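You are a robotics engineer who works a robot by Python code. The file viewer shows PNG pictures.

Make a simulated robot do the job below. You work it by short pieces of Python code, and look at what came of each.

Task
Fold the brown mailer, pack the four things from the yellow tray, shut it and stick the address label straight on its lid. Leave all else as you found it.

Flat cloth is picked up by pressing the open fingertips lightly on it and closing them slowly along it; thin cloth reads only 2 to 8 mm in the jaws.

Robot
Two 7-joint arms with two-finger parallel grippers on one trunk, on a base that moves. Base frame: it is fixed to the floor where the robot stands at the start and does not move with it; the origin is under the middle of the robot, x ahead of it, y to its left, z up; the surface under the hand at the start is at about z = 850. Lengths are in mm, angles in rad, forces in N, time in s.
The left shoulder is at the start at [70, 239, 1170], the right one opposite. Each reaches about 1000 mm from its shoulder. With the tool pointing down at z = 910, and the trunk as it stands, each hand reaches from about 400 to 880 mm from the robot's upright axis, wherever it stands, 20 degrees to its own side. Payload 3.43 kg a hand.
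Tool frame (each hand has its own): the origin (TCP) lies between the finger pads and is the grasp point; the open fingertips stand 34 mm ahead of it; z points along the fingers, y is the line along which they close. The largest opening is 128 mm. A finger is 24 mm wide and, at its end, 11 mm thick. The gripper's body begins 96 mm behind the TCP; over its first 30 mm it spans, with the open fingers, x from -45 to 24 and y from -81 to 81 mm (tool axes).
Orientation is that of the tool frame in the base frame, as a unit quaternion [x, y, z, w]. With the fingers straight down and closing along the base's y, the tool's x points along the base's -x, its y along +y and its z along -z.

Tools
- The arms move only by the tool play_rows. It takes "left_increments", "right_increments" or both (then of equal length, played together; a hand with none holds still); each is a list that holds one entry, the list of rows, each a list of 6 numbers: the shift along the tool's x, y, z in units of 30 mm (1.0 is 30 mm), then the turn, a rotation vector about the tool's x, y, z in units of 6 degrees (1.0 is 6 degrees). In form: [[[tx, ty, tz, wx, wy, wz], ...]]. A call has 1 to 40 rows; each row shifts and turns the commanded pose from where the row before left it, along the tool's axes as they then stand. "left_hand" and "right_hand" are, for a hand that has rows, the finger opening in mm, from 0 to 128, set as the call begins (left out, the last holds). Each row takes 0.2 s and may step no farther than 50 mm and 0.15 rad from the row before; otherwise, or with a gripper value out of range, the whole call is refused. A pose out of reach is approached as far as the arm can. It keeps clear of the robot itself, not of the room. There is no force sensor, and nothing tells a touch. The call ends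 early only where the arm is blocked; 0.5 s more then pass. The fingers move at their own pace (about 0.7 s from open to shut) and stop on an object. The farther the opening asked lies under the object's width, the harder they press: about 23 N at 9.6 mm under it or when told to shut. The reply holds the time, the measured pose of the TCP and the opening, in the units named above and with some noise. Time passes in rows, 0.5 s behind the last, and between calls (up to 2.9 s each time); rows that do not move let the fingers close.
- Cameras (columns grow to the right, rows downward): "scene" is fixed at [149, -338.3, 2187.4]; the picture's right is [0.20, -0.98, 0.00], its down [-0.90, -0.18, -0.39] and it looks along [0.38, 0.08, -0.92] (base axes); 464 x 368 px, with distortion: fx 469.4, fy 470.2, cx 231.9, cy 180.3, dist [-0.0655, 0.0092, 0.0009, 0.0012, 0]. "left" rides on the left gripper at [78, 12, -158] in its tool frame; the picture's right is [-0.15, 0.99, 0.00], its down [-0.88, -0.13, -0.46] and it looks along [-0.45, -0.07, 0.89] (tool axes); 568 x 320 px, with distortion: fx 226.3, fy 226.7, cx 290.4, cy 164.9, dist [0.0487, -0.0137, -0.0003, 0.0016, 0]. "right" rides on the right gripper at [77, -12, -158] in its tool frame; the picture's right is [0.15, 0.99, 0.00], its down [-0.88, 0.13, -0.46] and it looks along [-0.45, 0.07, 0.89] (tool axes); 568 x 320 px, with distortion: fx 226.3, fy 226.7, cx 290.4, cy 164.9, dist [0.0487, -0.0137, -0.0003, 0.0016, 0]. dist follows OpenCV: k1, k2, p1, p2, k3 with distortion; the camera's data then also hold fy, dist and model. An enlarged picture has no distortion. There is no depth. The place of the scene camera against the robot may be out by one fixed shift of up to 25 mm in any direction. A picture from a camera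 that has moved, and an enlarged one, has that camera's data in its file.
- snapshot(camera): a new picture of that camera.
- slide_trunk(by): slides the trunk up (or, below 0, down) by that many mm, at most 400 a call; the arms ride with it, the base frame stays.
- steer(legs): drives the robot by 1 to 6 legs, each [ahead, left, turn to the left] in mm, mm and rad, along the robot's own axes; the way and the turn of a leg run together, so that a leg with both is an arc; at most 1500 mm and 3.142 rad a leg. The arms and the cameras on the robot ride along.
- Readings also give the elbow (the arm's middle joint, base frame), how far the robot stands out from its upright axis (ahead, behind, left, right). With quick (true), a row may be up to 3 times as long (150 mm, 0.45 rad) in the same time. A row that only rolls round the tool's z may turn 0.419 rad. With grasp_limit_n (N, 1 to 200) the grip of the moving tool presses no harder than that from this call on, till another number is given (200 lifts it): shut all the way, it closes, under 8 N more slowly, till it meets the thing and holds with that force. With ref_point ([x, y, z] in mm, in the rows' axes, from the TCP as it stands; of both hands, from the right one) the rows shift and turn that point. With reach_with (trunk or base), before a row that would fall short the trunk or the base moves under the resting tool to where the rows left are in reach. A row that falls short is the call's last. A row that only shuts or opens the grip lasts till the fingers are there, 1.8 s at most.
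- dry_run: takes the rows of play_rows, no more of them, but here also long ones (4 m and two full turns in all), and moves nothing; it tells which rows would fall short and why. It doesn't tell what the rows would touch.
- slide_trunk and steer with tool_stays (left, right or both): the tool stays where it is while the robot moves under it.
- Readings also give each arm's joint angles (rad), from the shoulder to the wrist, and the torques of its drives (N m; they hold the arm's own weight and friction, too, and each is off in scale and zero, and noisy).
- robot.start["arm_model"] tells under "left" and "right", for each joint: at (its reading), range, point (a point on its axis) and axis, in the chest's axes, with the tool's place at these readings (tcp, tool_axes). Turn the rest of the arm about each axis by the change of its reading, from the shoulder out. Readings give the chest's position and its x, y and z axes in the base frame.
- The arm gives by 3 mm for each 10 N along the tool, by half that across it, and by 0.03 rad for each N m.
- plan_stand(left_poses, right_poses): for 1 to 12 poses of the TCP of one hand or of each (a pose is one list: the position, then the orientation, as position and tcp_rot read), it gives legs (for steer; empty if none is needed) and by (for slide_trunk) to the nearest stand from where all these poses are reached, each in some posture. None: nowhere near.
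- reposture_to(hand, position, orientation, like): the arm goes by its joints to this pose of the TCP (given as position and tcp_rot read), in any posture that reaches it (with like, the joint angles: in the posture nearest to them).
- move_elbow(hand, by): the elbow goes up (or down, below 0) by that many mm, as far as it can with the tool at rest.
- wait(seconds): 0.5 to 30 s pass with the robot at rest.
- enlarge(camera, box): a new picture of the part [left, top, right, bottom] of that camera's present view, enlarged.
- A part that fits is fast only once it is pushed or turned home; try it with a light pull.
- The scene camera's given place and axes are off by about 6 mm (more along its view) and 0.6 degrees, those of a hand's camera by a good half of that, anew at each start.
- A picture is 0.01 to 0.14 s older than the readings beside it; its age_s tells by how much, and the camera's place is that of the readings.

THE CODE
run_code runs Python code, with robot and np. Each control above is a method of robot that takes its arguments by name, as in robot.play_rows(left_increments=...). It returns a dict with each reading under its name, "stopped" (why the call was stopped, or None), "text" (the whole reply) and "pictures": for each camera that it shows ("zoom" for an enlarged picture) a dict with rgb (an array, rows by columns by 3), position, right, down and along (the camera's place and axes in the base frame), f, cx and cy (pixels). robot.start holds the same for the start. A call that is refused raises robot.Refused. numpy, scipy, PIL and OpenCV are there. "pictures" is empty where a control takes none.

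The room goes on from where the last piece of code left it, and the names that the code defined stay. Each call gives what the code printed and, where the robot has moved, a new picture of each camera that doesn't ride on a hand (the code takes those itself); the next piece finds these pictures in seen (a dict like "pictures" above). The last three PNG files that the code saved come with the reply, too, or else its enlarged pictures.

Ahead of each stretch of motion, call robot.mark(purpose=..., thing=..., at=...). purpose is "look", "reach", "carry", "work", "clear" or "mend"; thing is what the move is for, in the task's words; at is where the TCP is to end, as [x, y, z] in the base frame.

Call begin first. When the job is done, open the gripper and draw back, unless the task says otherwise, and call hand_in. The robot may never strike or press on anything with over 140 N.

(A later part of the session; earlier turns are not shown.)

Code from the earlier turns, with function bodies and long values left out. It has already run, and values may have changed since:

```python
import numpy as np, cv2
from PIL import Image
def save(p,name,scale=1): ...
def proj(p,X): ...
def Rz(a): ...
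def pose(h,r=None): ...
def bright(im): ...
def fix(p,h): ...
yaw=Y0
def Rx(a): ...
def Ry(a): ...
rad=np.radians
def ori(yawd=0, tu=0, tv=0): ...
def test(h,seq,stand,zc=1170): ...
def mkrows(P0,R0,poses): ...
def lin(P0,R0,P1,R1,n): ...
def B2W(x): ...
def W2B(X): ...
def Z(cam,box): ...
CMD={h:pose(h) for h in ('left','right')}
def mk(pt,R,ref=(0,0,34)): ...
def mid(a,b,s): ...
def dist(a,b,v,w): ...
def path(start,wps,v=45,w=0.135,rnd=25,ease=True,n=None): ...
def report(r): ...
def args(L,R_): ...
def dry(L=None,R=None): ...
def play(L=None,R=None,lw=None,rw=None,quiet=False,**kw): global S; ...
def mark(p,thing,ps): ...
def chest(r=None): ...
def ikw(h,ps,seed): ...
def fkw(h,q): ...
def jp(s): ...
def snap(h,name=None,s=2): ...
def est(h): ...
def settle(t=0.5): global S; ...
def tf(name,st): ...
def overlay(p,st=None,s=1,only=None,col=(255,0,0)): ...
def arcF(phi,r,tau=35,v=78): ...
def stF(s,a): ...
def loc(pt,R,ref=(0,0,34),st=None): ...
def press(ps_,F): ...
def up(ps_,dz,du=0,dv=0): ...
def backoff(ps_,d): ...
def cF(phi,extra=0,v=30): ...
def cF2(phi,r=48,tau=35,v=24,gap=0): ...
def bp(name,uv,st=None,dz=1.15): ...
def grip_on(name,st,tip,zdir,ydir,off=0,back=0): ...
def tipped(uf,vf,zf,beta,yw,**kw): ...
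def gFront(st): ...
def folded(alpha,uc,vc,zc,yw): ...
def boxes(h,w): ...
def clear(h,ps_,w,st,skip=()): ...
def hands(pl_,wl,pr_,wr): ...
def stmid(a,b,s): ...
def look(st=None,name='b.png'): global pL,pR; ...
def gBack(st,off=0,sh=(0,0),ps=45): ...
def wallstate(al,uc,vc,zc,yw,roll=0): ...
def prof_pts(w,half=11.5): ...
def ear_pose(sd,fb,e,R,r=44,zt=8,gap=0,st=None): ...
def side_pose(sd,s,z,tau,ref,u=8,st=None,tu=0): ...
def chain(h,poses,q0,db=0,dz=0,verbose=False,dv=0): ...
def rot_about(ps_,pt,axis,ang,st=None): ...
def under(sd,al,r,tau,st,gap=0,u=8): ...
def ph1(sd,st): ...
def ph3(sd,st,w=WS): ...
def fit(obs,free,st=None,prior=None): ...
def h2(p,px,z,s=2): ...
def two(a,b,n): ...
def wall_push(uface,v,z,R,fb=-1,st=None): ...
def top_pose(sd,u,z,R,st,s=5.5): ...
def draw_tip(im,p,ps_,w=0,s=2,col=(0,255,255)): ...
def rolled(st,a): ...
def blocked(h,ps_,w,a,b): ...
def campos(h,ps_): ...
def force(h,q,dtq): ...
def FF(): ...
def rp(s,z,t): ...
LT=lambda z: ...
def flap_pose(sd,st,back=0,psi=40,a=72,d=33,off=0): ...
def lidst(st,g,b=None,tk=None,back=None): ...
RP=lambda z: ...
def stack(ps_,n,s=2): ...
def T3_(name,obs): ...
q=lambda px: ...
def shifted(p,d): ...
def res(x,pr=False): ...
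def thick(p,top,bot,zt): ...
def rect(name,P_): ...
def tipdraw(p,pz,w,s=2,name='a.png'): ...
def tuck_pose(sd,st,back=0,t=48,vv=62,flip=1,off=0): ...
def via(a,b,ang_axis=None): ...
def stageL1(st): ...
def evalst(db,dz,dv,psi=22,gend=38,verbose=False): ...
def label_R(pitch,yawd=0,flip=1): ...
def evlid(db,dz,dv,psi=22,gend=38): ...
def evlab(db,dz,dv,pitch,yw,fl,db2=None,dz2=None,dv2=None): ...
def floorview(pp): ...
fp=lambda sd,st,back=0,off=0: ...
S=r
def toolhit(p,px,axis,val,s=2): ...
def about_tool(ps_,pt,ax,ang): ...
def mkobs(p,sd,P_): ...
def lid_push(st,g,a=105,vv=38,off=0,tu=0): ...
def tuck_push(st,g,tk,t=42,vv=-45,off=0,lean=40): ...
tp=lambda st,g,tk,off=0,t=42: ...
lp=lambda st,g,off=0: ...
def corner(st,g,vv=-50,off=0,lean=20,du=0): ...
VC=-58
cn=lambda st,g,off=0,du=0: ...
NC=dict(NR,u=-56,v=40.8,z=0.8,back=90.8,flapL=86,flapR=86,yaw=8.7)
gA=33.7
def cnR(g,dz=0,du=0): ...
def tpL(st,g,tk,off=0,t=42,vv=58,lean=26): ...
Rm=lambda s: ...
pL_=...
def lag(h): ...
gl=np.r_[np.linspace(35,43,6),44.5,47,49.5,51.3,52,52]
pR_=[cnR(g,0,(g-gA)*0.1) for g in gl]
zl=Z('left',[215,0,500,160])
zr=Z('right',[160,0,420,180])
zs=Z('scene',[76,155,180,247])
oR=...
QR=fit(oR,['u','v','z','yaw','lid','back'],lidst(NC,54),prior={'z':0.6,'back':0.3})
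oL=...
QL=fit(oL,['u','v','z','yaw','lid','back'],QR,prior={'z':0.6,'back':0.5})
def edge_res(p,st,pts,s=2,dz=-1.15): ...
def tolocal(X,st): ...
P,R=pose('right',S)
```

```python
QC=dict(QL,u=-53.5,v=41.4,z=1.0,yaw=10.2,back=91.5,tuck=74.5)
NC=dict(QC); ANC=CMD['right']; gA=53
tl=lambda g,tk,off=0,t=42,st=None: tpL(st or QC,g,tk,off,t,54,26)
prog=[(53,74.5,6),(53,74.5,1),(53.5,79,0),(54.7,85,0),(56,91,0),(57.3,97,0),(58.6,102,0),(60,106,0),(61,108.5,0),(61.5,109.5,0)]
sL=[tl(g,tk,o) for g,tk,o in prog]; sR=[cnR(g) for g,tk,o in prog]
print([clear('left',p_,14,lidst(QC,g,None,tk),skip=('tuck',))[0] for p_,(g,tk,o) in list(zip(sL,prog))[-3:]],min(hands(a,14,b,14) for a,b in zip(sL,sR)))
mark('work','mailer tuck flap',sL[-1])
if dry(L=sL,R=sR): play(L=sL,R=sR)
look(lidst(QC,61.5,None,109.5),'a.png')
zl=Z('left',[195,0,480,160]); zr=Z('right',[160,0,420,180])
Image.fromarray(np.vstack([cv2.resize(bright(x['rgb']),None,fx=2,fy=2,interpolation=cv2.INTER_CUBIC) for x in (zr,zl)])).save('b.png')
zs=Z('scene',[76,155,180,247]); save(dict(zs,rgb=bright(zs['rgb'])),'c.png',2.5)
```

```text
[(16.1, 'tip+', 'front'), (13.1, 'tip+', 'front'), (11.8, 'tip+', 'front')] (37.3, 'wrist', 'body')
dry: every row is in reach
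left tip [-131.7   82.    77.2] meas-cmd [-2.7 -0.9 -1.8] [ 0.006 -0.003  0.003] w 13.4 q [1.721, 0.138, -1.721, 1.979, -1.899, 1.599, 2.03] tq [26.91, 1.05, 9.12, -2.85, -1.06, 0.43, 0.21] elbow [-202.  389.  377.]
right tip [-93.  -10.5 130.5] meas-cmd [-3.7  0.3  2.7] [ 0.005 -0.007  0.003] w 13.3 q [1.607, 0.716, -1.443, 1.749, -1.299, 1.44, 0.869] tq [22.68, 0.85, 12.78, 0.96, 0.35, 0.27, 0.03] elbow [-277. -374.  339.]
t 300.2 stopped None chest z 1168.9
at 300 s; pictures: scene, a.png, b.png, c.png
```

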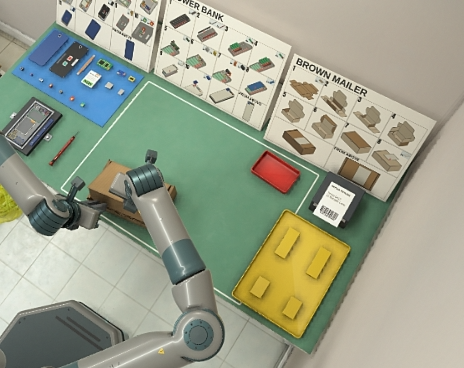

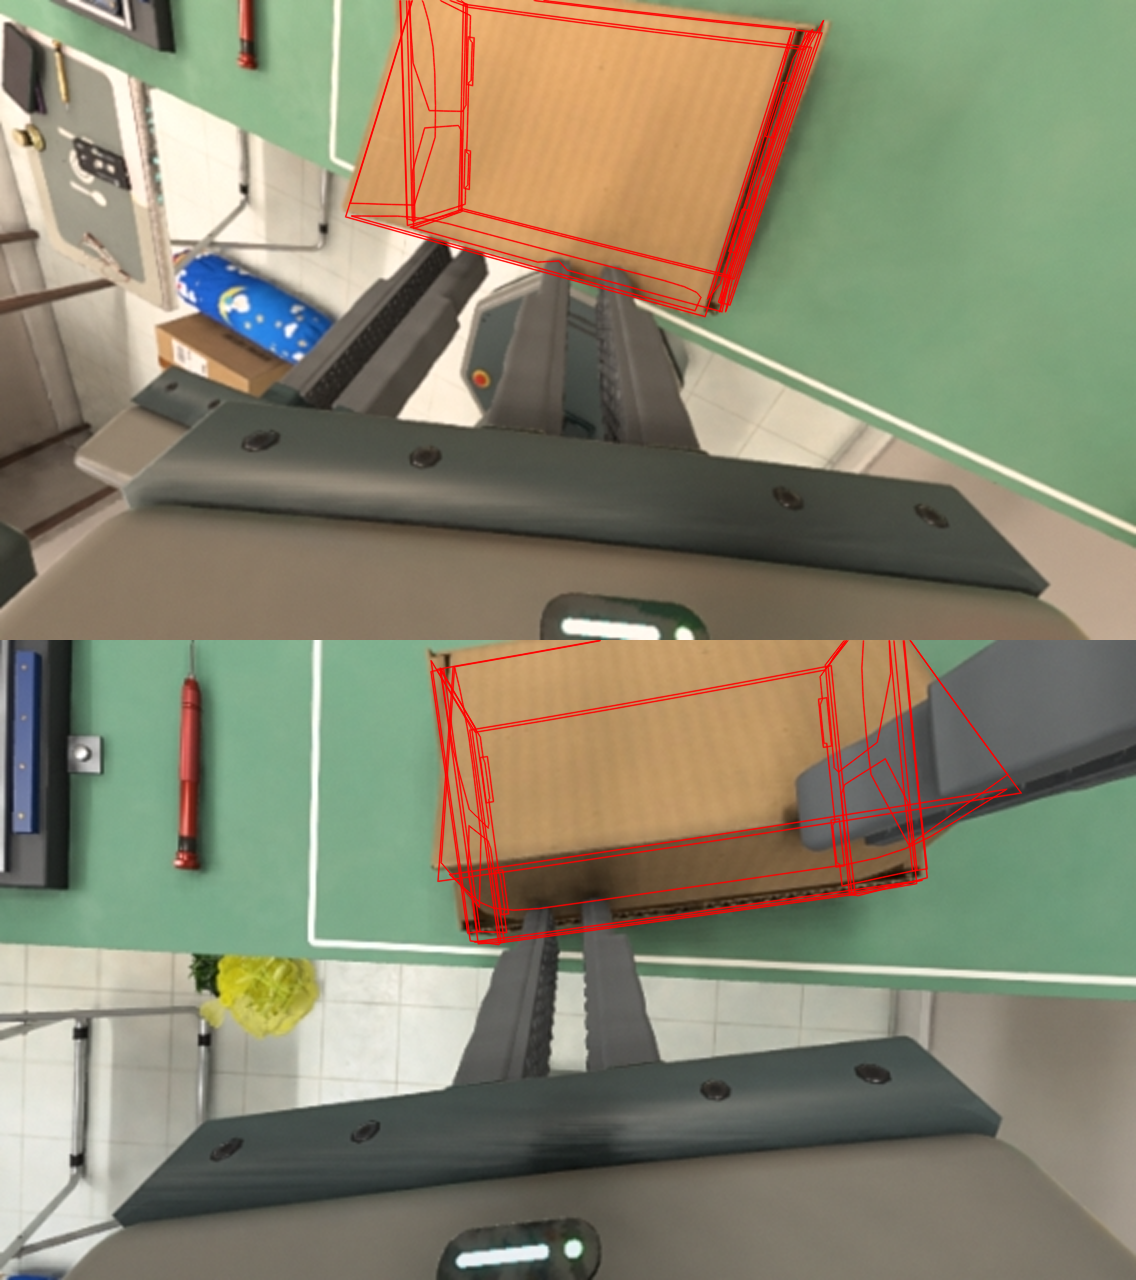

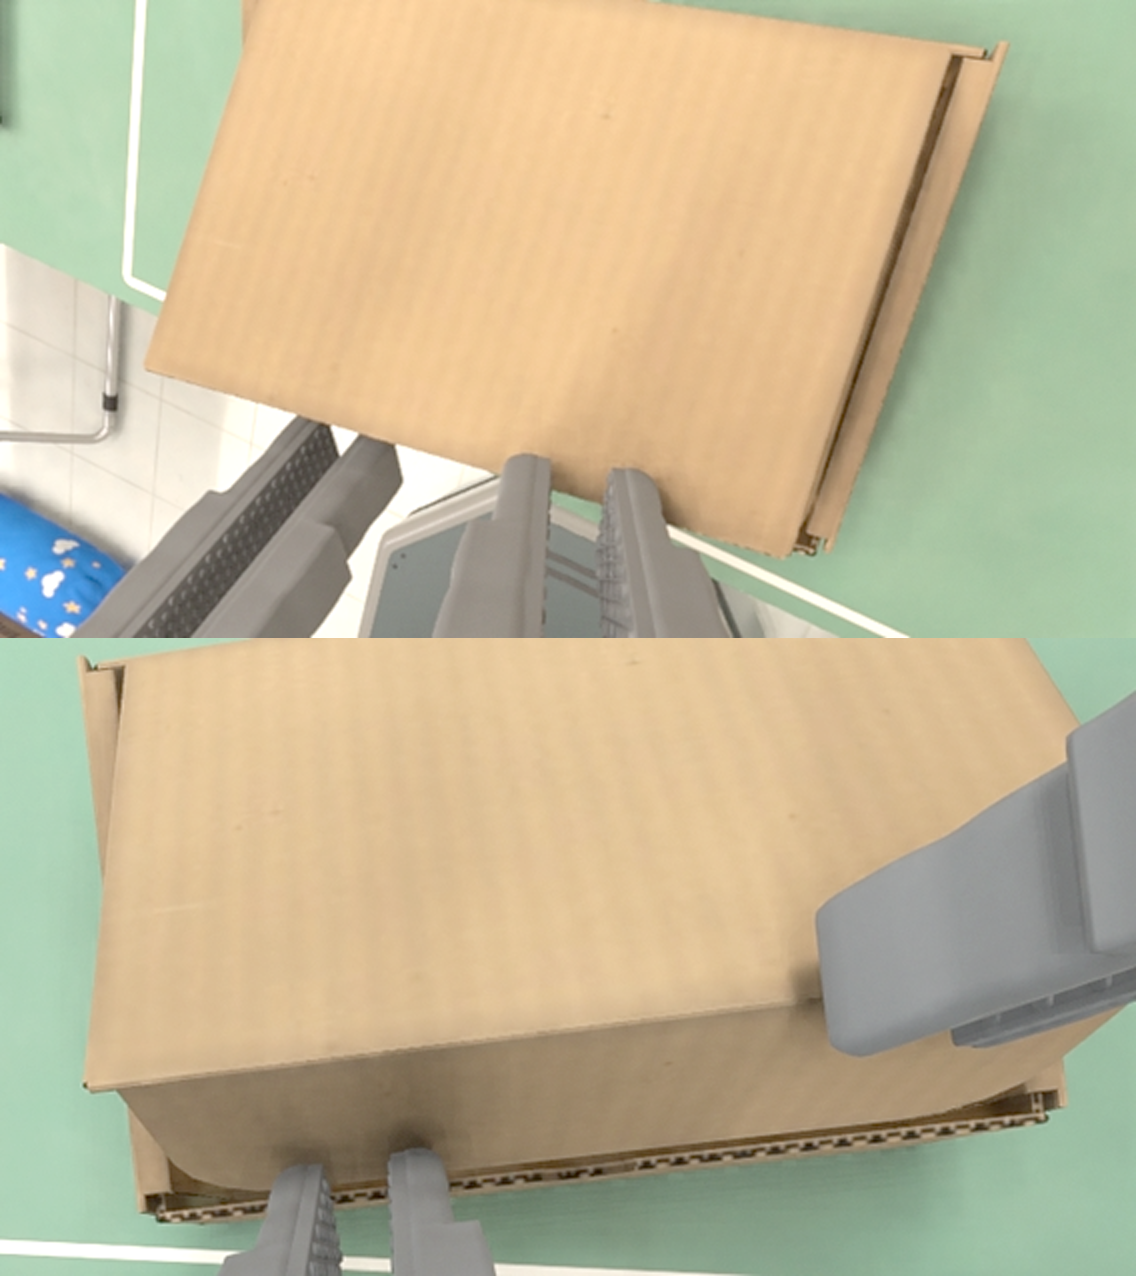

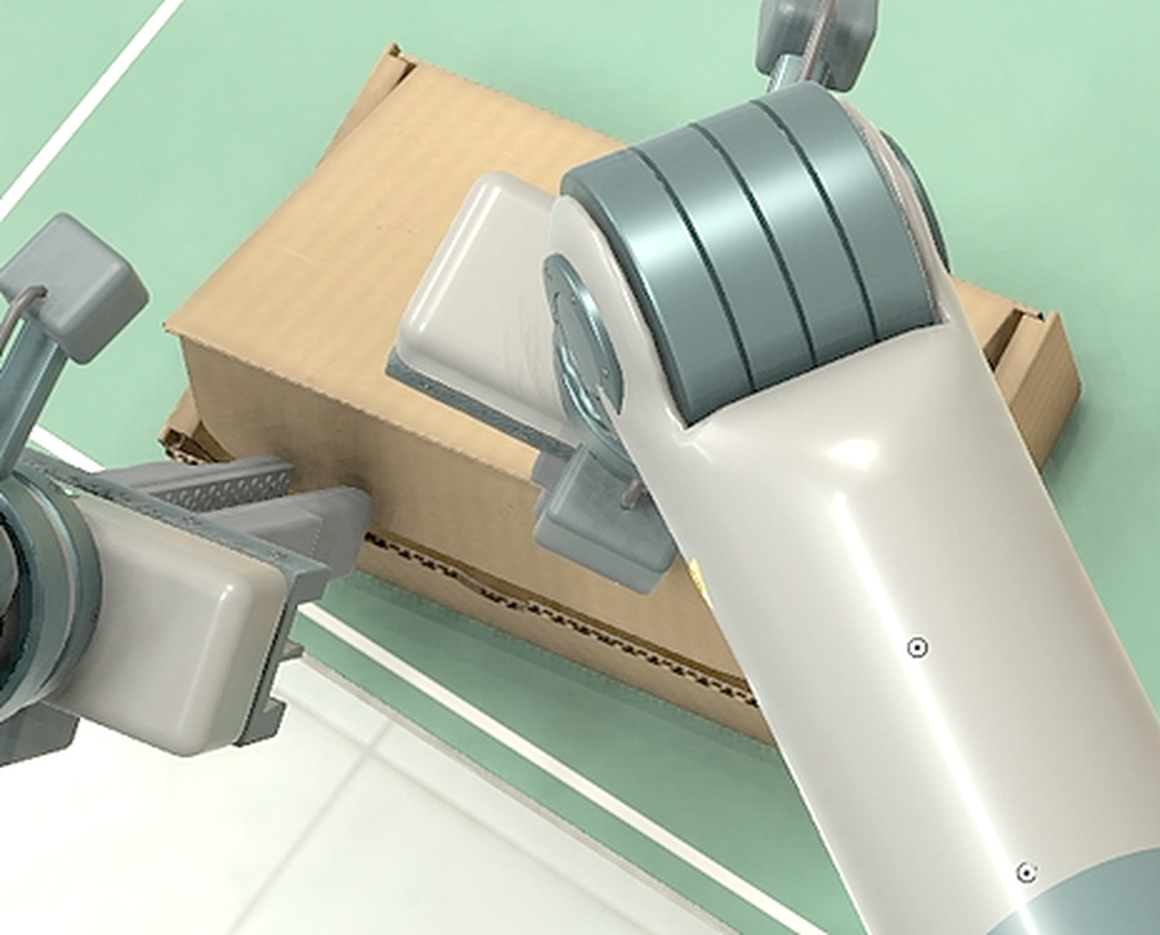

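```python
oL=[(zl,2,'outL',(67.4,170.7),(78,657-638),-1.2),(zl,2,'outL',(-67.4,170.7),(139,1212-638),-1.2),(zl,2,'outR',(-67.4,-170.7),(1067,1105-638),-1.2),(zl,2,'lid',(258,96.7),(85,1086-638),0),(zl,2,'back',(128.7,104.7),(97,666-638),0),(zl,2,'front',(-128.5,104.7),(159,1217-638),0),(zl,2,'front',(-128.5,-104.7),(1047,1117-638),0)]
UL=fit(oL,['u','v','z','yaw','lid','back','front'],lidst(QC,62),prior={'z':0.6,'back':0.5,'front':0.2})
oR=[(zr,2,'outR',(67.4,-170.7),(1008,44),-1.2),(zr,2,'outR',(-67.4,-170.7),(830,551),-1.2),(zr,2,'lid',(258,-96.7),(788,556),0),(zr,2,'front',(-128.5,-104.7),(816,552),0),(zr,2,'back',(128.7,-104.7),(985,53),0),(zr,2,'lid',(258,96.7),(145,369),0)]
UR=fit(oR,['u','v','z','yaw','lid'],UL,prior={'z':0.6})
for s_ in (UL,UR): print('gamma',round(s_['back']+s_['lid']-90,1))
for t in (98,101,104,107): print(t,edge_res(zl,dict(UL,tuck=t),[(470,1171-638),(900,1118-638)]),tolocal(bp('tuck',(314.5,0),dict(UL,tuck=t),-1.15),UL).round(1))
print(tolocal(bp('front',(-128.5,30),UL,1.15),UL).round(1))
P,R=pose('left',S); print('L contact',tolocal(W2B(P+R@np.array([11.3,0,33.8])),UL).round(1))
z1=Z('left',[300,115,400,160]); save(dict(z1,rgb=bright(z1['rgb'])),'a.png',2)
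```

```text
{'u': -50.0, 'v': 42.8, 'z': -0.1, 'yaw': 8.9, 'lid': 61.2, 'back': 91.3, 'front': 87.0} res mm [-0.1 -0.2  0.2 -0.1  0.1  0.2  0.  -0.  -0.2  0.1 -0.2  0.1  0.1 -0.1]
{'u': -52.2, 'v': 42.2, 'z': 0.6, 'yaw': 9.2, 'lid': 60.9} res mm [-0.2 -0.3  0.5  0.  -0.2  0.   0.1  0.  -0.2  0.4  0.1 -0.3]
gamma 62.5
gamma 62.1
98 [-11.2, -15.5] [-70.    0.   69.5]
101 [0.4, -3.4] [-67.2   0.   68.5]
104 [12.3, 8.7] [-64.4  -0.   67.7]
107 [24.3, 21.1] [-61.5  -0.   67. ]
[-68.2  30.   62.4]
L contact [-64.6  51.6  82.4]
at 300 s; pictures: a.png
```

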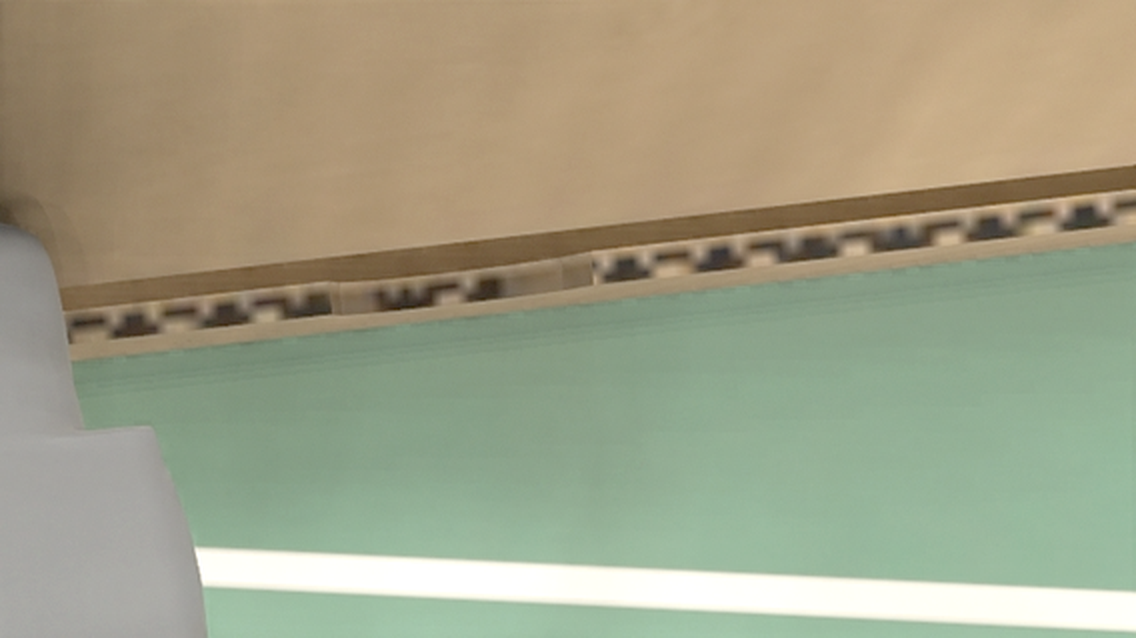

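```python
NC=dict(UR,tuck=101); ANC=CMD['right']; gA=62.3; AL=CMD['left']
def mvL(du,dz):
    d=Rz(rad(9))@np.array([du,0,0]); return up(AL,dz,d[0],d[1])
sL=[mvL(a,b) for a,b in ((1.5,-0.5),(3.2,-2.5),(4.2,-6),(4.5,-9),(4.5,-10))]
sR=[cnR(g,0,-0.8) for g in (62.5,63.5,65.2,67,68.3)]
play(L=sL,R=sR)
pL=snap('left'); zl=Z('left',[195,0,480,160]); zs=Z('scene',[76,155,180,247])
save(dict(zl,rgb=bright(zl['rgb'])),'a.png',2); save(dict(zs,rgb=bright(zs['rgb'])),'b.png',2.5)
```

```text
left tip [-125.8   84.1   70.2] meas-cmd [-1.3  0.5  1.2] [ 0.006 -0.003  0.003] w 13.4 q [1.707, 0.143, -1.731, 1.97, -1.916, 1.59, 2.021] tq [27.08, 0.18, 8.7, -2.79, -0.96, 0.4, 0.26] elbow [-201.  391.  373.]
right tip [-99.8  -9.6 116.9] meas-cmd [-4.1  2.2  1.4] [ 0.005 -0.007  0.003] w 13.0 q [1.588, 0.726, -1.449, 1.775, -1.316, 1.421, 0.876] tq [22.59, 1.66, 12.48, 0.49, 0.07, 0.33, 0.22] elbow [-279. -376.  328.]
t 301.6 stopped None chest z 1168.9
at 302 s; pictures: scene, a.png, b.png
```

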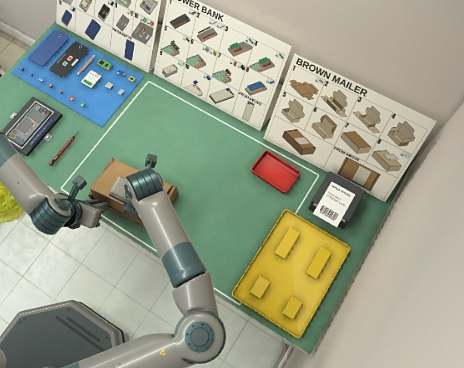

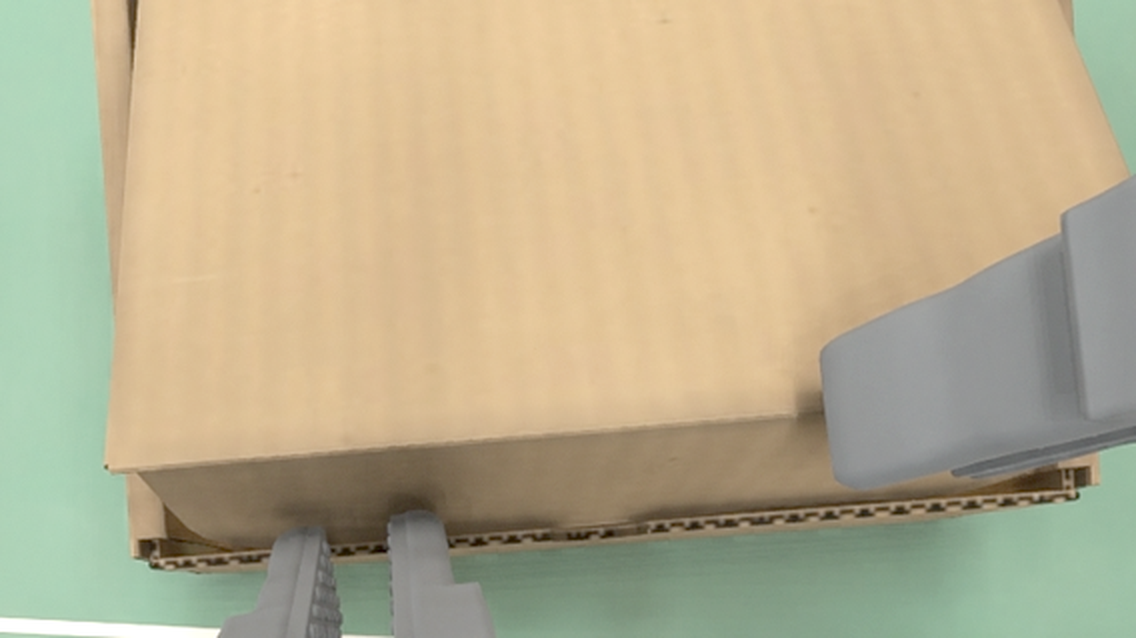

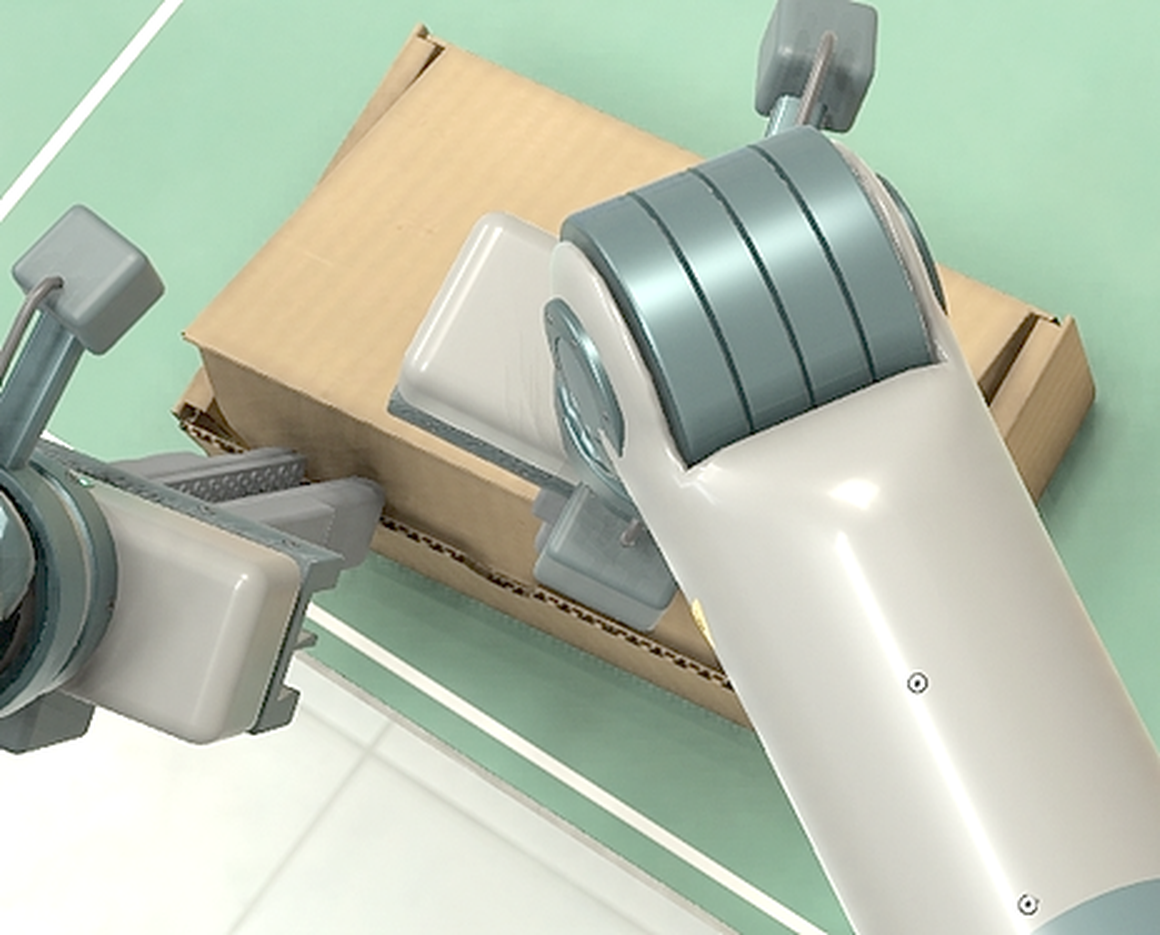

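```python
z1=Z('left',[270,105,470,160]); save(dict(z1,rgb=bright(z1['rgb'])),'a.png',2)
oL=[(zl,2,'outL',(-67.4,170.7),(132,557),-1.2),(zl,2,'outR',(-67.4,-170.7),(1099,483),-1.2),(zl,2,'lid',(258,96.7),(106,467),0),(zl,2,'front',(-128.5,104.7),(152,564),0),(zl,2,'front',(-128.5,-104.7),(1079,495),0)]
VLs=fit(oL,['u','v','yaw','lid'],lidst(UL,68)); print('gamma',VLs['back']+VLs['lid']-90)
qR=np.array(S['right_joint angles']); qL=np.array(S['left_joint angles'])
def evl(u,v,yw,dz,db=0,pitch=15,fl=1,ly=0):
    st=dict(VLs,u=u,v=v,yaw=yw)
    top=up(CMD['right'],20)
    lab=mk((184,-474,73),label_R(pitch,ly,fl)); pl=loc((-42,-20,84),label_R(pitch,ly,fl),st=st)
    d=chain('right',path(top,[backoff(lab,60),lab],w=0.2),qR,db,dz)
    f=chain('right',path(lab,[backoff(up(lab,30),50),up(pl,30),pl],w=0.2),d[4],db,dz)
    g=chain('left',path(CMD['left'],[loc((45,-20,70),ori(150,-20,10),st=st)],w=0.2),qL,db,dz)
    return d[:4],f[:4],g[:3],f[4].round(2)
for u,v,yw in ((-45,42,8),(10,42,8),(50,42,8),(10,42,20),(10,-30,8)):
    for dz in (0,-100,-180):
        print(u,v,yw,dz,evl(u,v,yw,dz))
```

```text
{'u': -45.3, 'v': 39.6, 'yaw': 6.8, 'lid': 66.9} res mm [ 0.9  0.1 -0.5  0.2  0.4 -0.3  0.6  0.1 -0.9 -0.2]
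gamma 68.1315007830961
-45 42 8 0 ((0.0, 0.04, 143, -511), (164.6, 0.02, -89, -504), (0.0, 0.48, 312), array([ 0.02, -0.38, -0.03,  2.45, -2.84,  1.2 , -2.03]))
-45 42 8 -100 ((0.0, 0.29, 143, -516), (95.2, 0.02, 68, -520), (0.0, 0.41, 312), array([ 1.79,  0.56, -2.09,  2.49, -2.84,  1.71,  0.44]))
-45 42 8 -180 ((0.0, 0.28, 143, -516), (35.1, 0.02, 143, -520), (0.0, 0.35, 273), array([ 1.73,  0.65, -1.69,  2.49, -2.81,  1.72,  0.16]))
10 42 8 0 ((0.0, 0.04, 143, -511), (174.9, 0.02, -81, -502), (0.0, 0.46, 312), array([ 0.15, -0.38,  0.01,  2.31, -2.84,  1.17, -1.99]))
10 42 8 -100 ((0.0, 0.29, 143, -516), (105.5, 0.02, 79, -517), (0.0, 0.41, 302), array([ 1.58,  0.66, -1.8 ,  2.38, -2.84,  1.56,  0.16]))
10 42 8 -180 ((0.0, 0.28, 143, -516), (0.0, 0.02, 140, -517), (0.0, 0.35, 264), array([ 1.57,  0.67, -1.52,  2.39, -2.84,  1.59, -0.03]))
50 42 8 0 ((0.0, 0.04, 143, -511), (198.1, 0.02, -74, -501), (0.0, 0.4, 312), array([ 0.23, -0.38,  0.03,  2.2 , -2.84,  1.14, -1.96]))
50 42 8 -100 ((0.0, 0.29, 143, -516), (100.9, 0.02, 92, -516), (0.0, 0.39, 295), array([ 1.53,  0.66, -1.73,  2.26, -2.84,  1.45,  0.09]))
50 42 8 -180 ((0.0, 0.28, 143, -516), (0.6, 0.02, 139, -515), (0.0, 0.35, 257), array([ 1.57,  0.67, -1.53,  2.27, -2.84,  1.48, -0.06]))
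10 42 20 0 ((0.0, 0.04, 143, -511), (37.5, 0.02, -91, -503), (0.0, 0.44, 312), array([ 0.23,  0.01, -0.12,  2.25, -2.84,  1.18, -1.69]))
10 42 20 -100 ((0.0, 0.29, 143, -516), (44.3, 0.02, -10, -518), (0.0, 0.4, 308), array([ 0.8 ,  0.67, -0.82,  2.35, -2.84,  1.27, -0.69]))
10 42 20 -180 ((0.0, 0.28, 143, -516), (0.0, 0.07, 108, -518), (0.0, 0.35, 271), array([ 1.45,  0.83, -1.37,  2.36, -2.79,  1.23, -0.24]))
10 -30 8 0 ((0.0, 0.04, 143, -511), (108.0, 0.02, -86, -503), (0.0, 0.28, 312), array([ 0.2 , -0.28,  0.14,  2.32, -2.84,  1.23, -1.97]))
10 -30 8 -100 ((0.0, 0.29, 143, -516), (108.7, 0.02, 38, -519), (0.0, 0.27, 298), array([ 0.92,  0.79, -0.99,  2.42, -2.84,  1.44, -0.44]))
10 -30 8 -180 ((0.0, 0.28, 143, -516), (0.0, 0.03, 124, -519), (0.0, 0.24, 261), array([ 1.51,  0.88, -1.44,  2.42, -2.83,  1.44, -0.13]))
at 302 s; pictures: a.png
```

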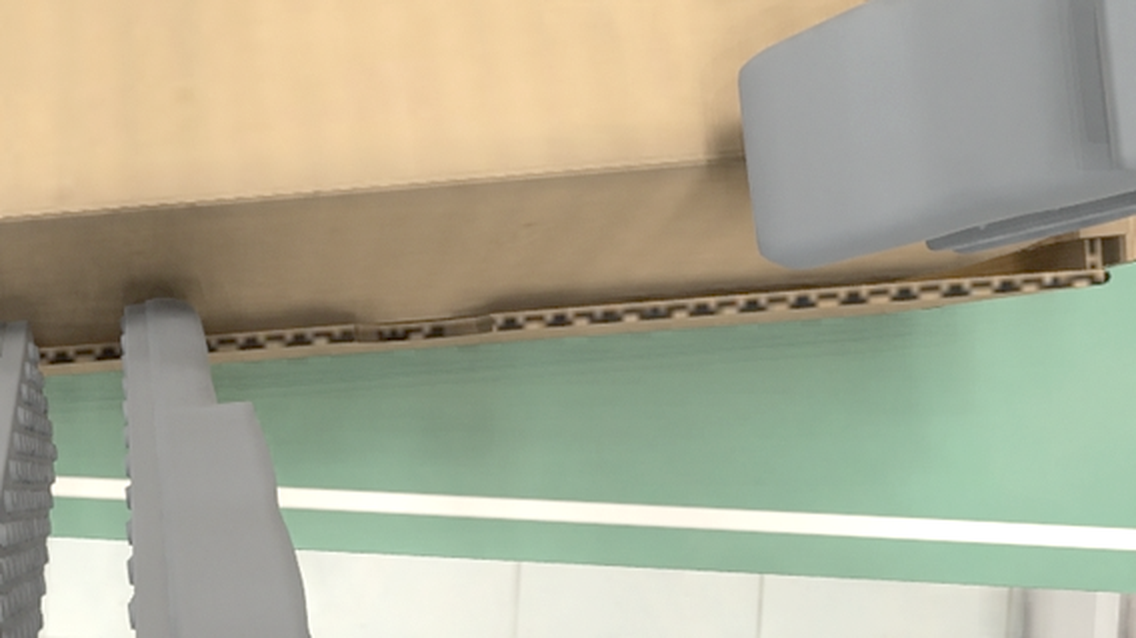

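```python
AL=CMD['left']
gsq=(70,73,77,81,84.5,87.5,89.5,90.3)
sR=[cnR(g,0,-0.8) for g in gsq]
sL=[mvL(a,b) for a,b in ((-1,0),(-6,3),(-14,9),(-21,16),(-26,23),(-29,29),(-30,32),(-30,33))]
print(min(hands(a,14,b,14) for a,b in zip(sL,sR)))
mark('work','mailer lid',sR[-1])
if dry(L=sL,R=sR): play(L=sL,R=sR)
pL=snap('left'); pR=snap('right'); zl=Z('left',[195,0,480,160]); zr=Z('right',[160,0,440,180]); zs=Z('scene',[76,155,180,247])
two(zl,zr,'a.png'); save(dict(zs,rgb=bright(zs['rgb'])),'b.png',2.5)
```

```text
(23.4, 'body', 'body')
dry: every row is in reach
left tip [-154.7   79.5  100.1] meas-cmd [-0.5  0.7 -1.9] [ 0.004 -0.003  0.003] w 13.4 q [1.751, 0.126, -1.677, 2.037, -1.848, 1.648, 2.084] tq [27.13, 1.14, 8.96, -2.56, -0.64, 0.26, 0.27] elbow [-203.  384.  393.]
right tip [-109.9  -12.6   70.3] meas-cmd [-5.1  0.8  3.3] [ 0.004 -0.006  0.003] w 12.9 q [1.515, 0.747, -1.475, 1.819, -1.382, 1.36, 0.881] tq [22.38, 0.38, 12.05, -0.3, -0.79, 0.21, -0.01] elbow [-286. -384.  304.]
t 304.3 stopped None chest z 1169.6
at 304 s; pictures: scene, a.png, b.png
```

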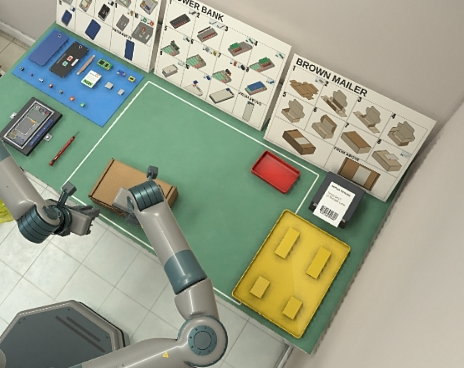

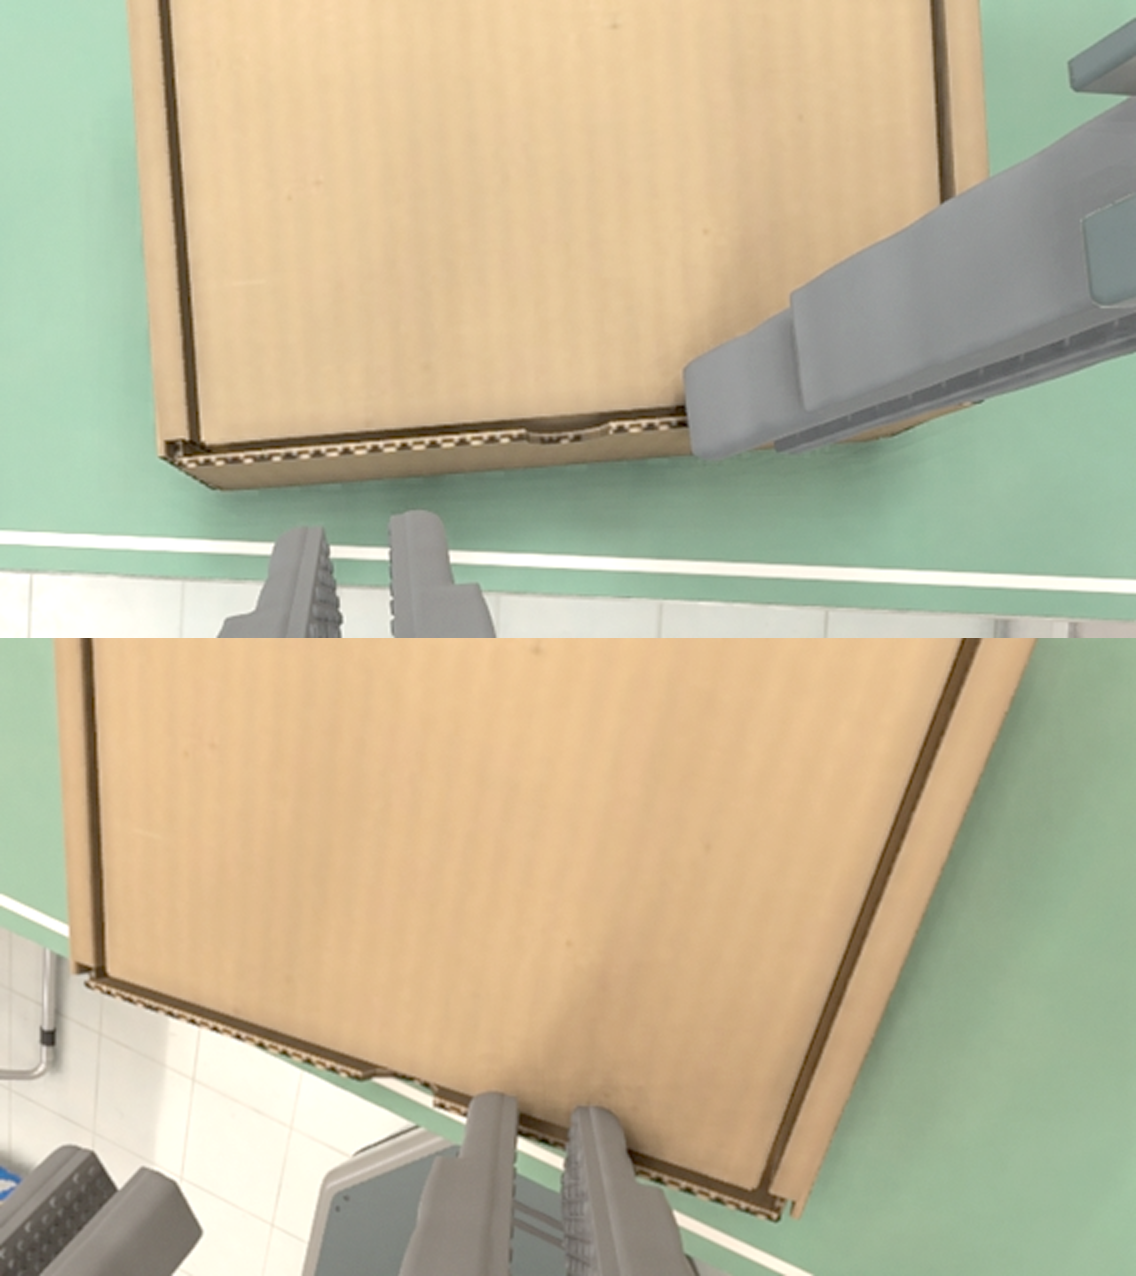

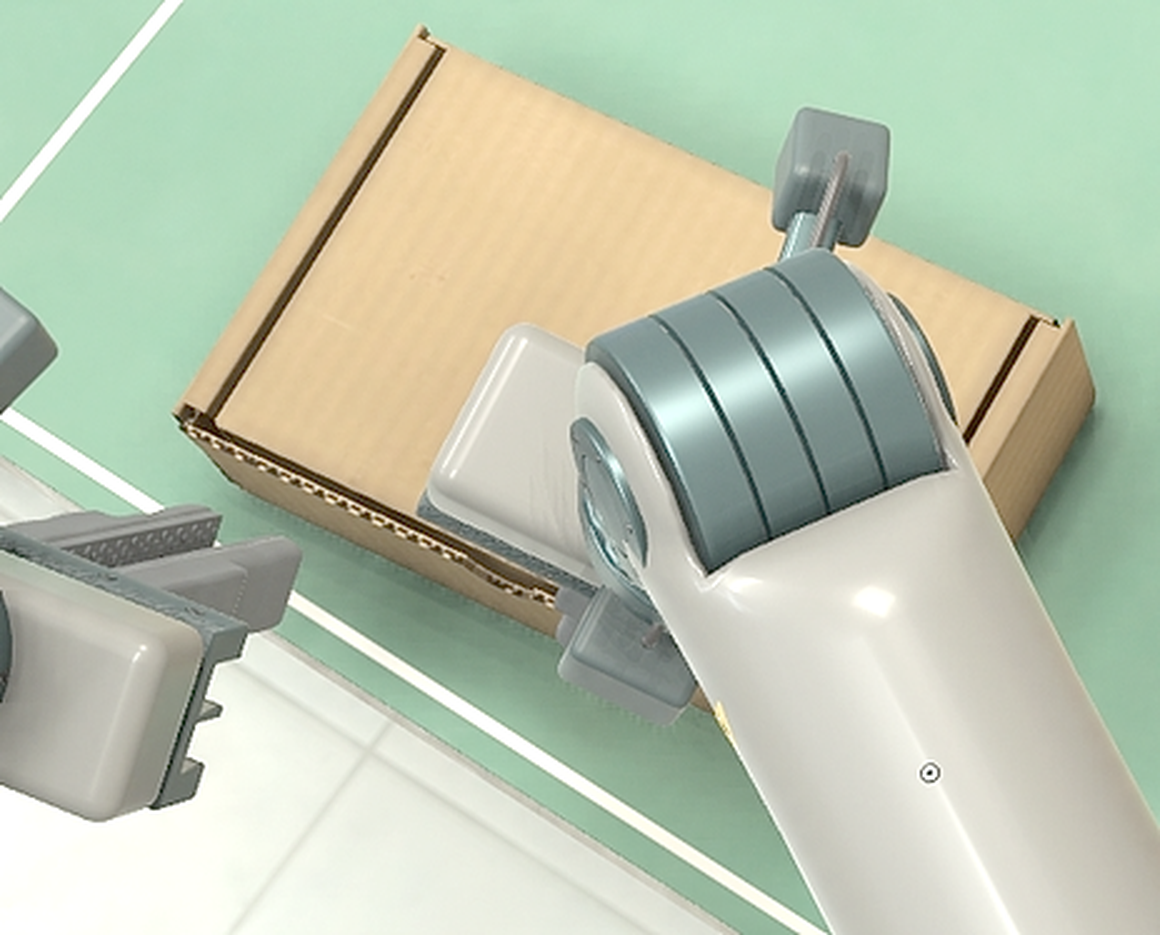

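```python
A=CMD['right']
play(R=[up(A,-2),up(A,-3.5)]); print(lag('right'))
za=Z('left',[225,85,385,130]); zs0=Z('scene',[88,185,128,215])
mark('clear','mailer lid',up(A,30))
play(R=[up(A,0),up(A,6),up(A,18),up(A,27),up(A,30)])
zb_=Z('left',[225,85,385,130]); zs1=Z('scene',[88,185,128,215]); two(za,zb_,'a.png')
Image.fromarray(np.hstack([bright(zs0['rgb']),bright(zs1['rgb'])])).resize((1624,644),Image.LANCZOS).save('b.png')
pL=snap('left'); pR=snap('right')
```

```text
left tip [-154.6   79.5  100.6] meas-cmd [-0.5  0.7 -1.4] [ 0.004 -0.005  0.003] w 13.4 q [1.751, 0.126, -1.677, 2.035, -1.848, 1.648, 2.084] tq [26.65, 1.07, 8.9, -3.58, -0.65, 0.19, 0.17] elbow [-203.  384.  393.]
right tip [-109.9  -12.7   69.8] meas-cmd [-5.1  0.6  6.3] [ 0.004 -0.007  0.001] w 12.8 q [1.513, 0.747, -1.475, 1.817, -1.384, 1.358, 0.88] tq [18.59, 1.13, 8.98, -0.89, -1.07, 0.09, 0.07] elbow [-290. -382.  303.]
t 304.7 stopped None chest z 1169.8
[-5.14041521  0.63666221  6.2630299 ]
left tip [-155.    79.6  101.3] meas-cmd [-0.9  0.7 -0.7] [ 0.006 -0.003  0.004] w 13.4 q [1.751, 0.126, -1.677, 2.037, -1.848, 1.648, 2.084] tq [26.09, -0.05, 9.11, -3.07, -0.49, 0.32, 0.24] elbow [-202.  385.  394.]
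right tip [-108.   -13.5   97.9] meas-cmd [-3.2 -0.2  0.9] [ 0.006 -0.005  0.001] w 13.5 q [1.553, 0.745, -1.45, 1.815, -1.346, 1.4, 0.89] tq [23.71, 0.5, 14.63, -0.17, 0.23, -0.11, 0.12] elbow [-284. -381.  316.]
t 306.1 stopped None chest z 1170.0
at 306 s; pictures: scene, a.png, b.png
```

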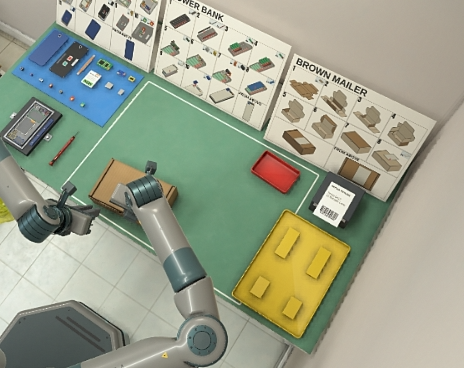

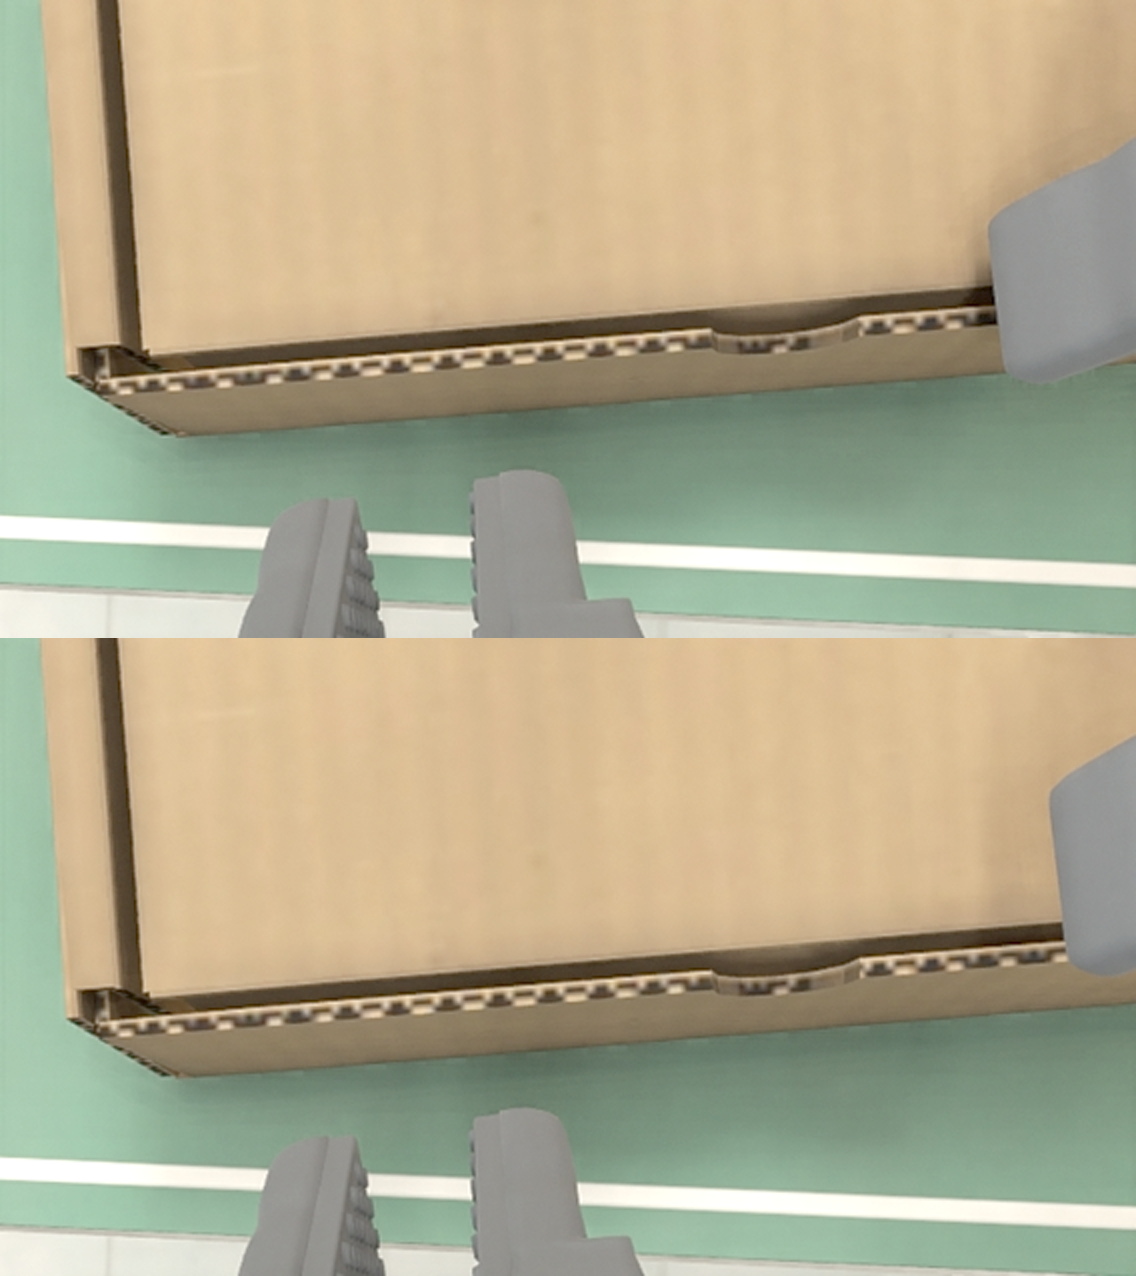

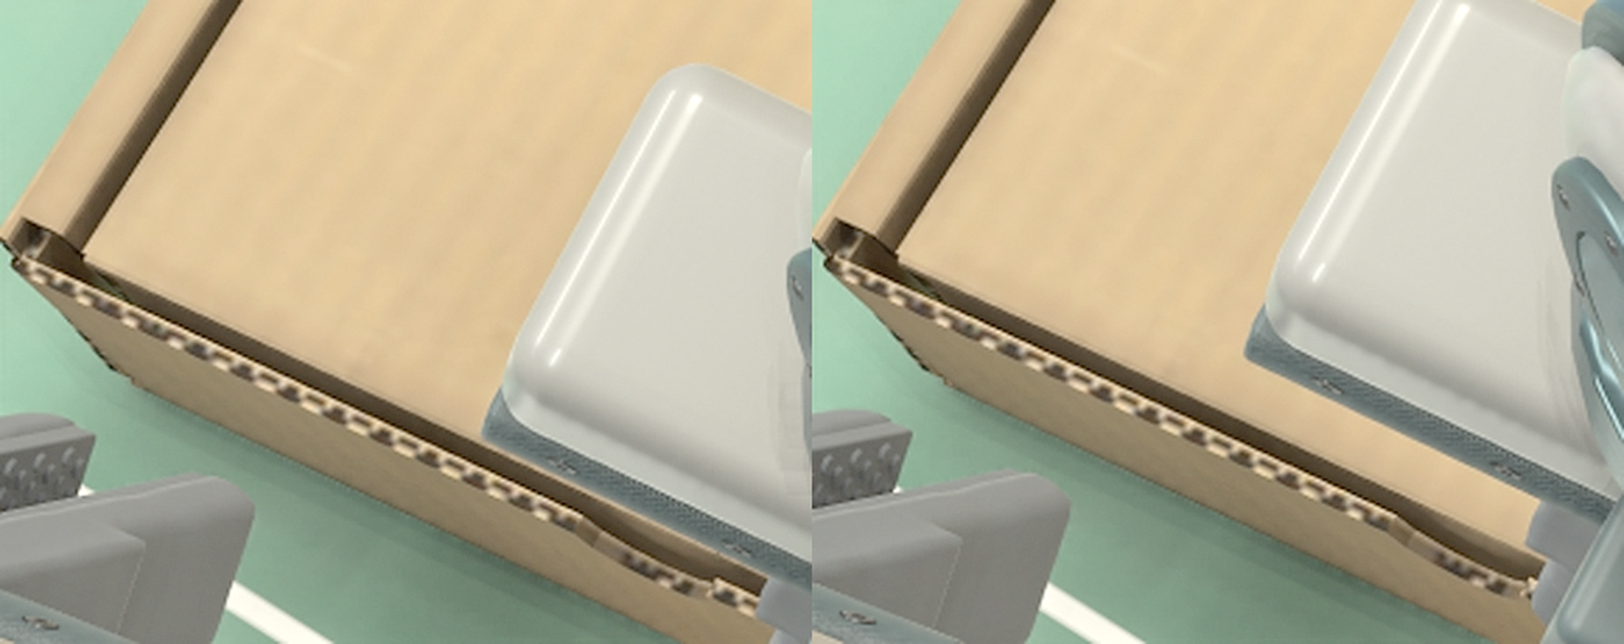

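```python
zd=Z('scene',[300,160,378,238]); zp=Z('scene',[328,145,392,200])
Image.fromarray(np.hstack([zd['rgb'],zp['rgb']])).resize((1856,736),Image.LANCZOS).save('a.png')
two(pR,pL,'b.png')
```

```text
at 306 s; pictures: a.png, b.png
```

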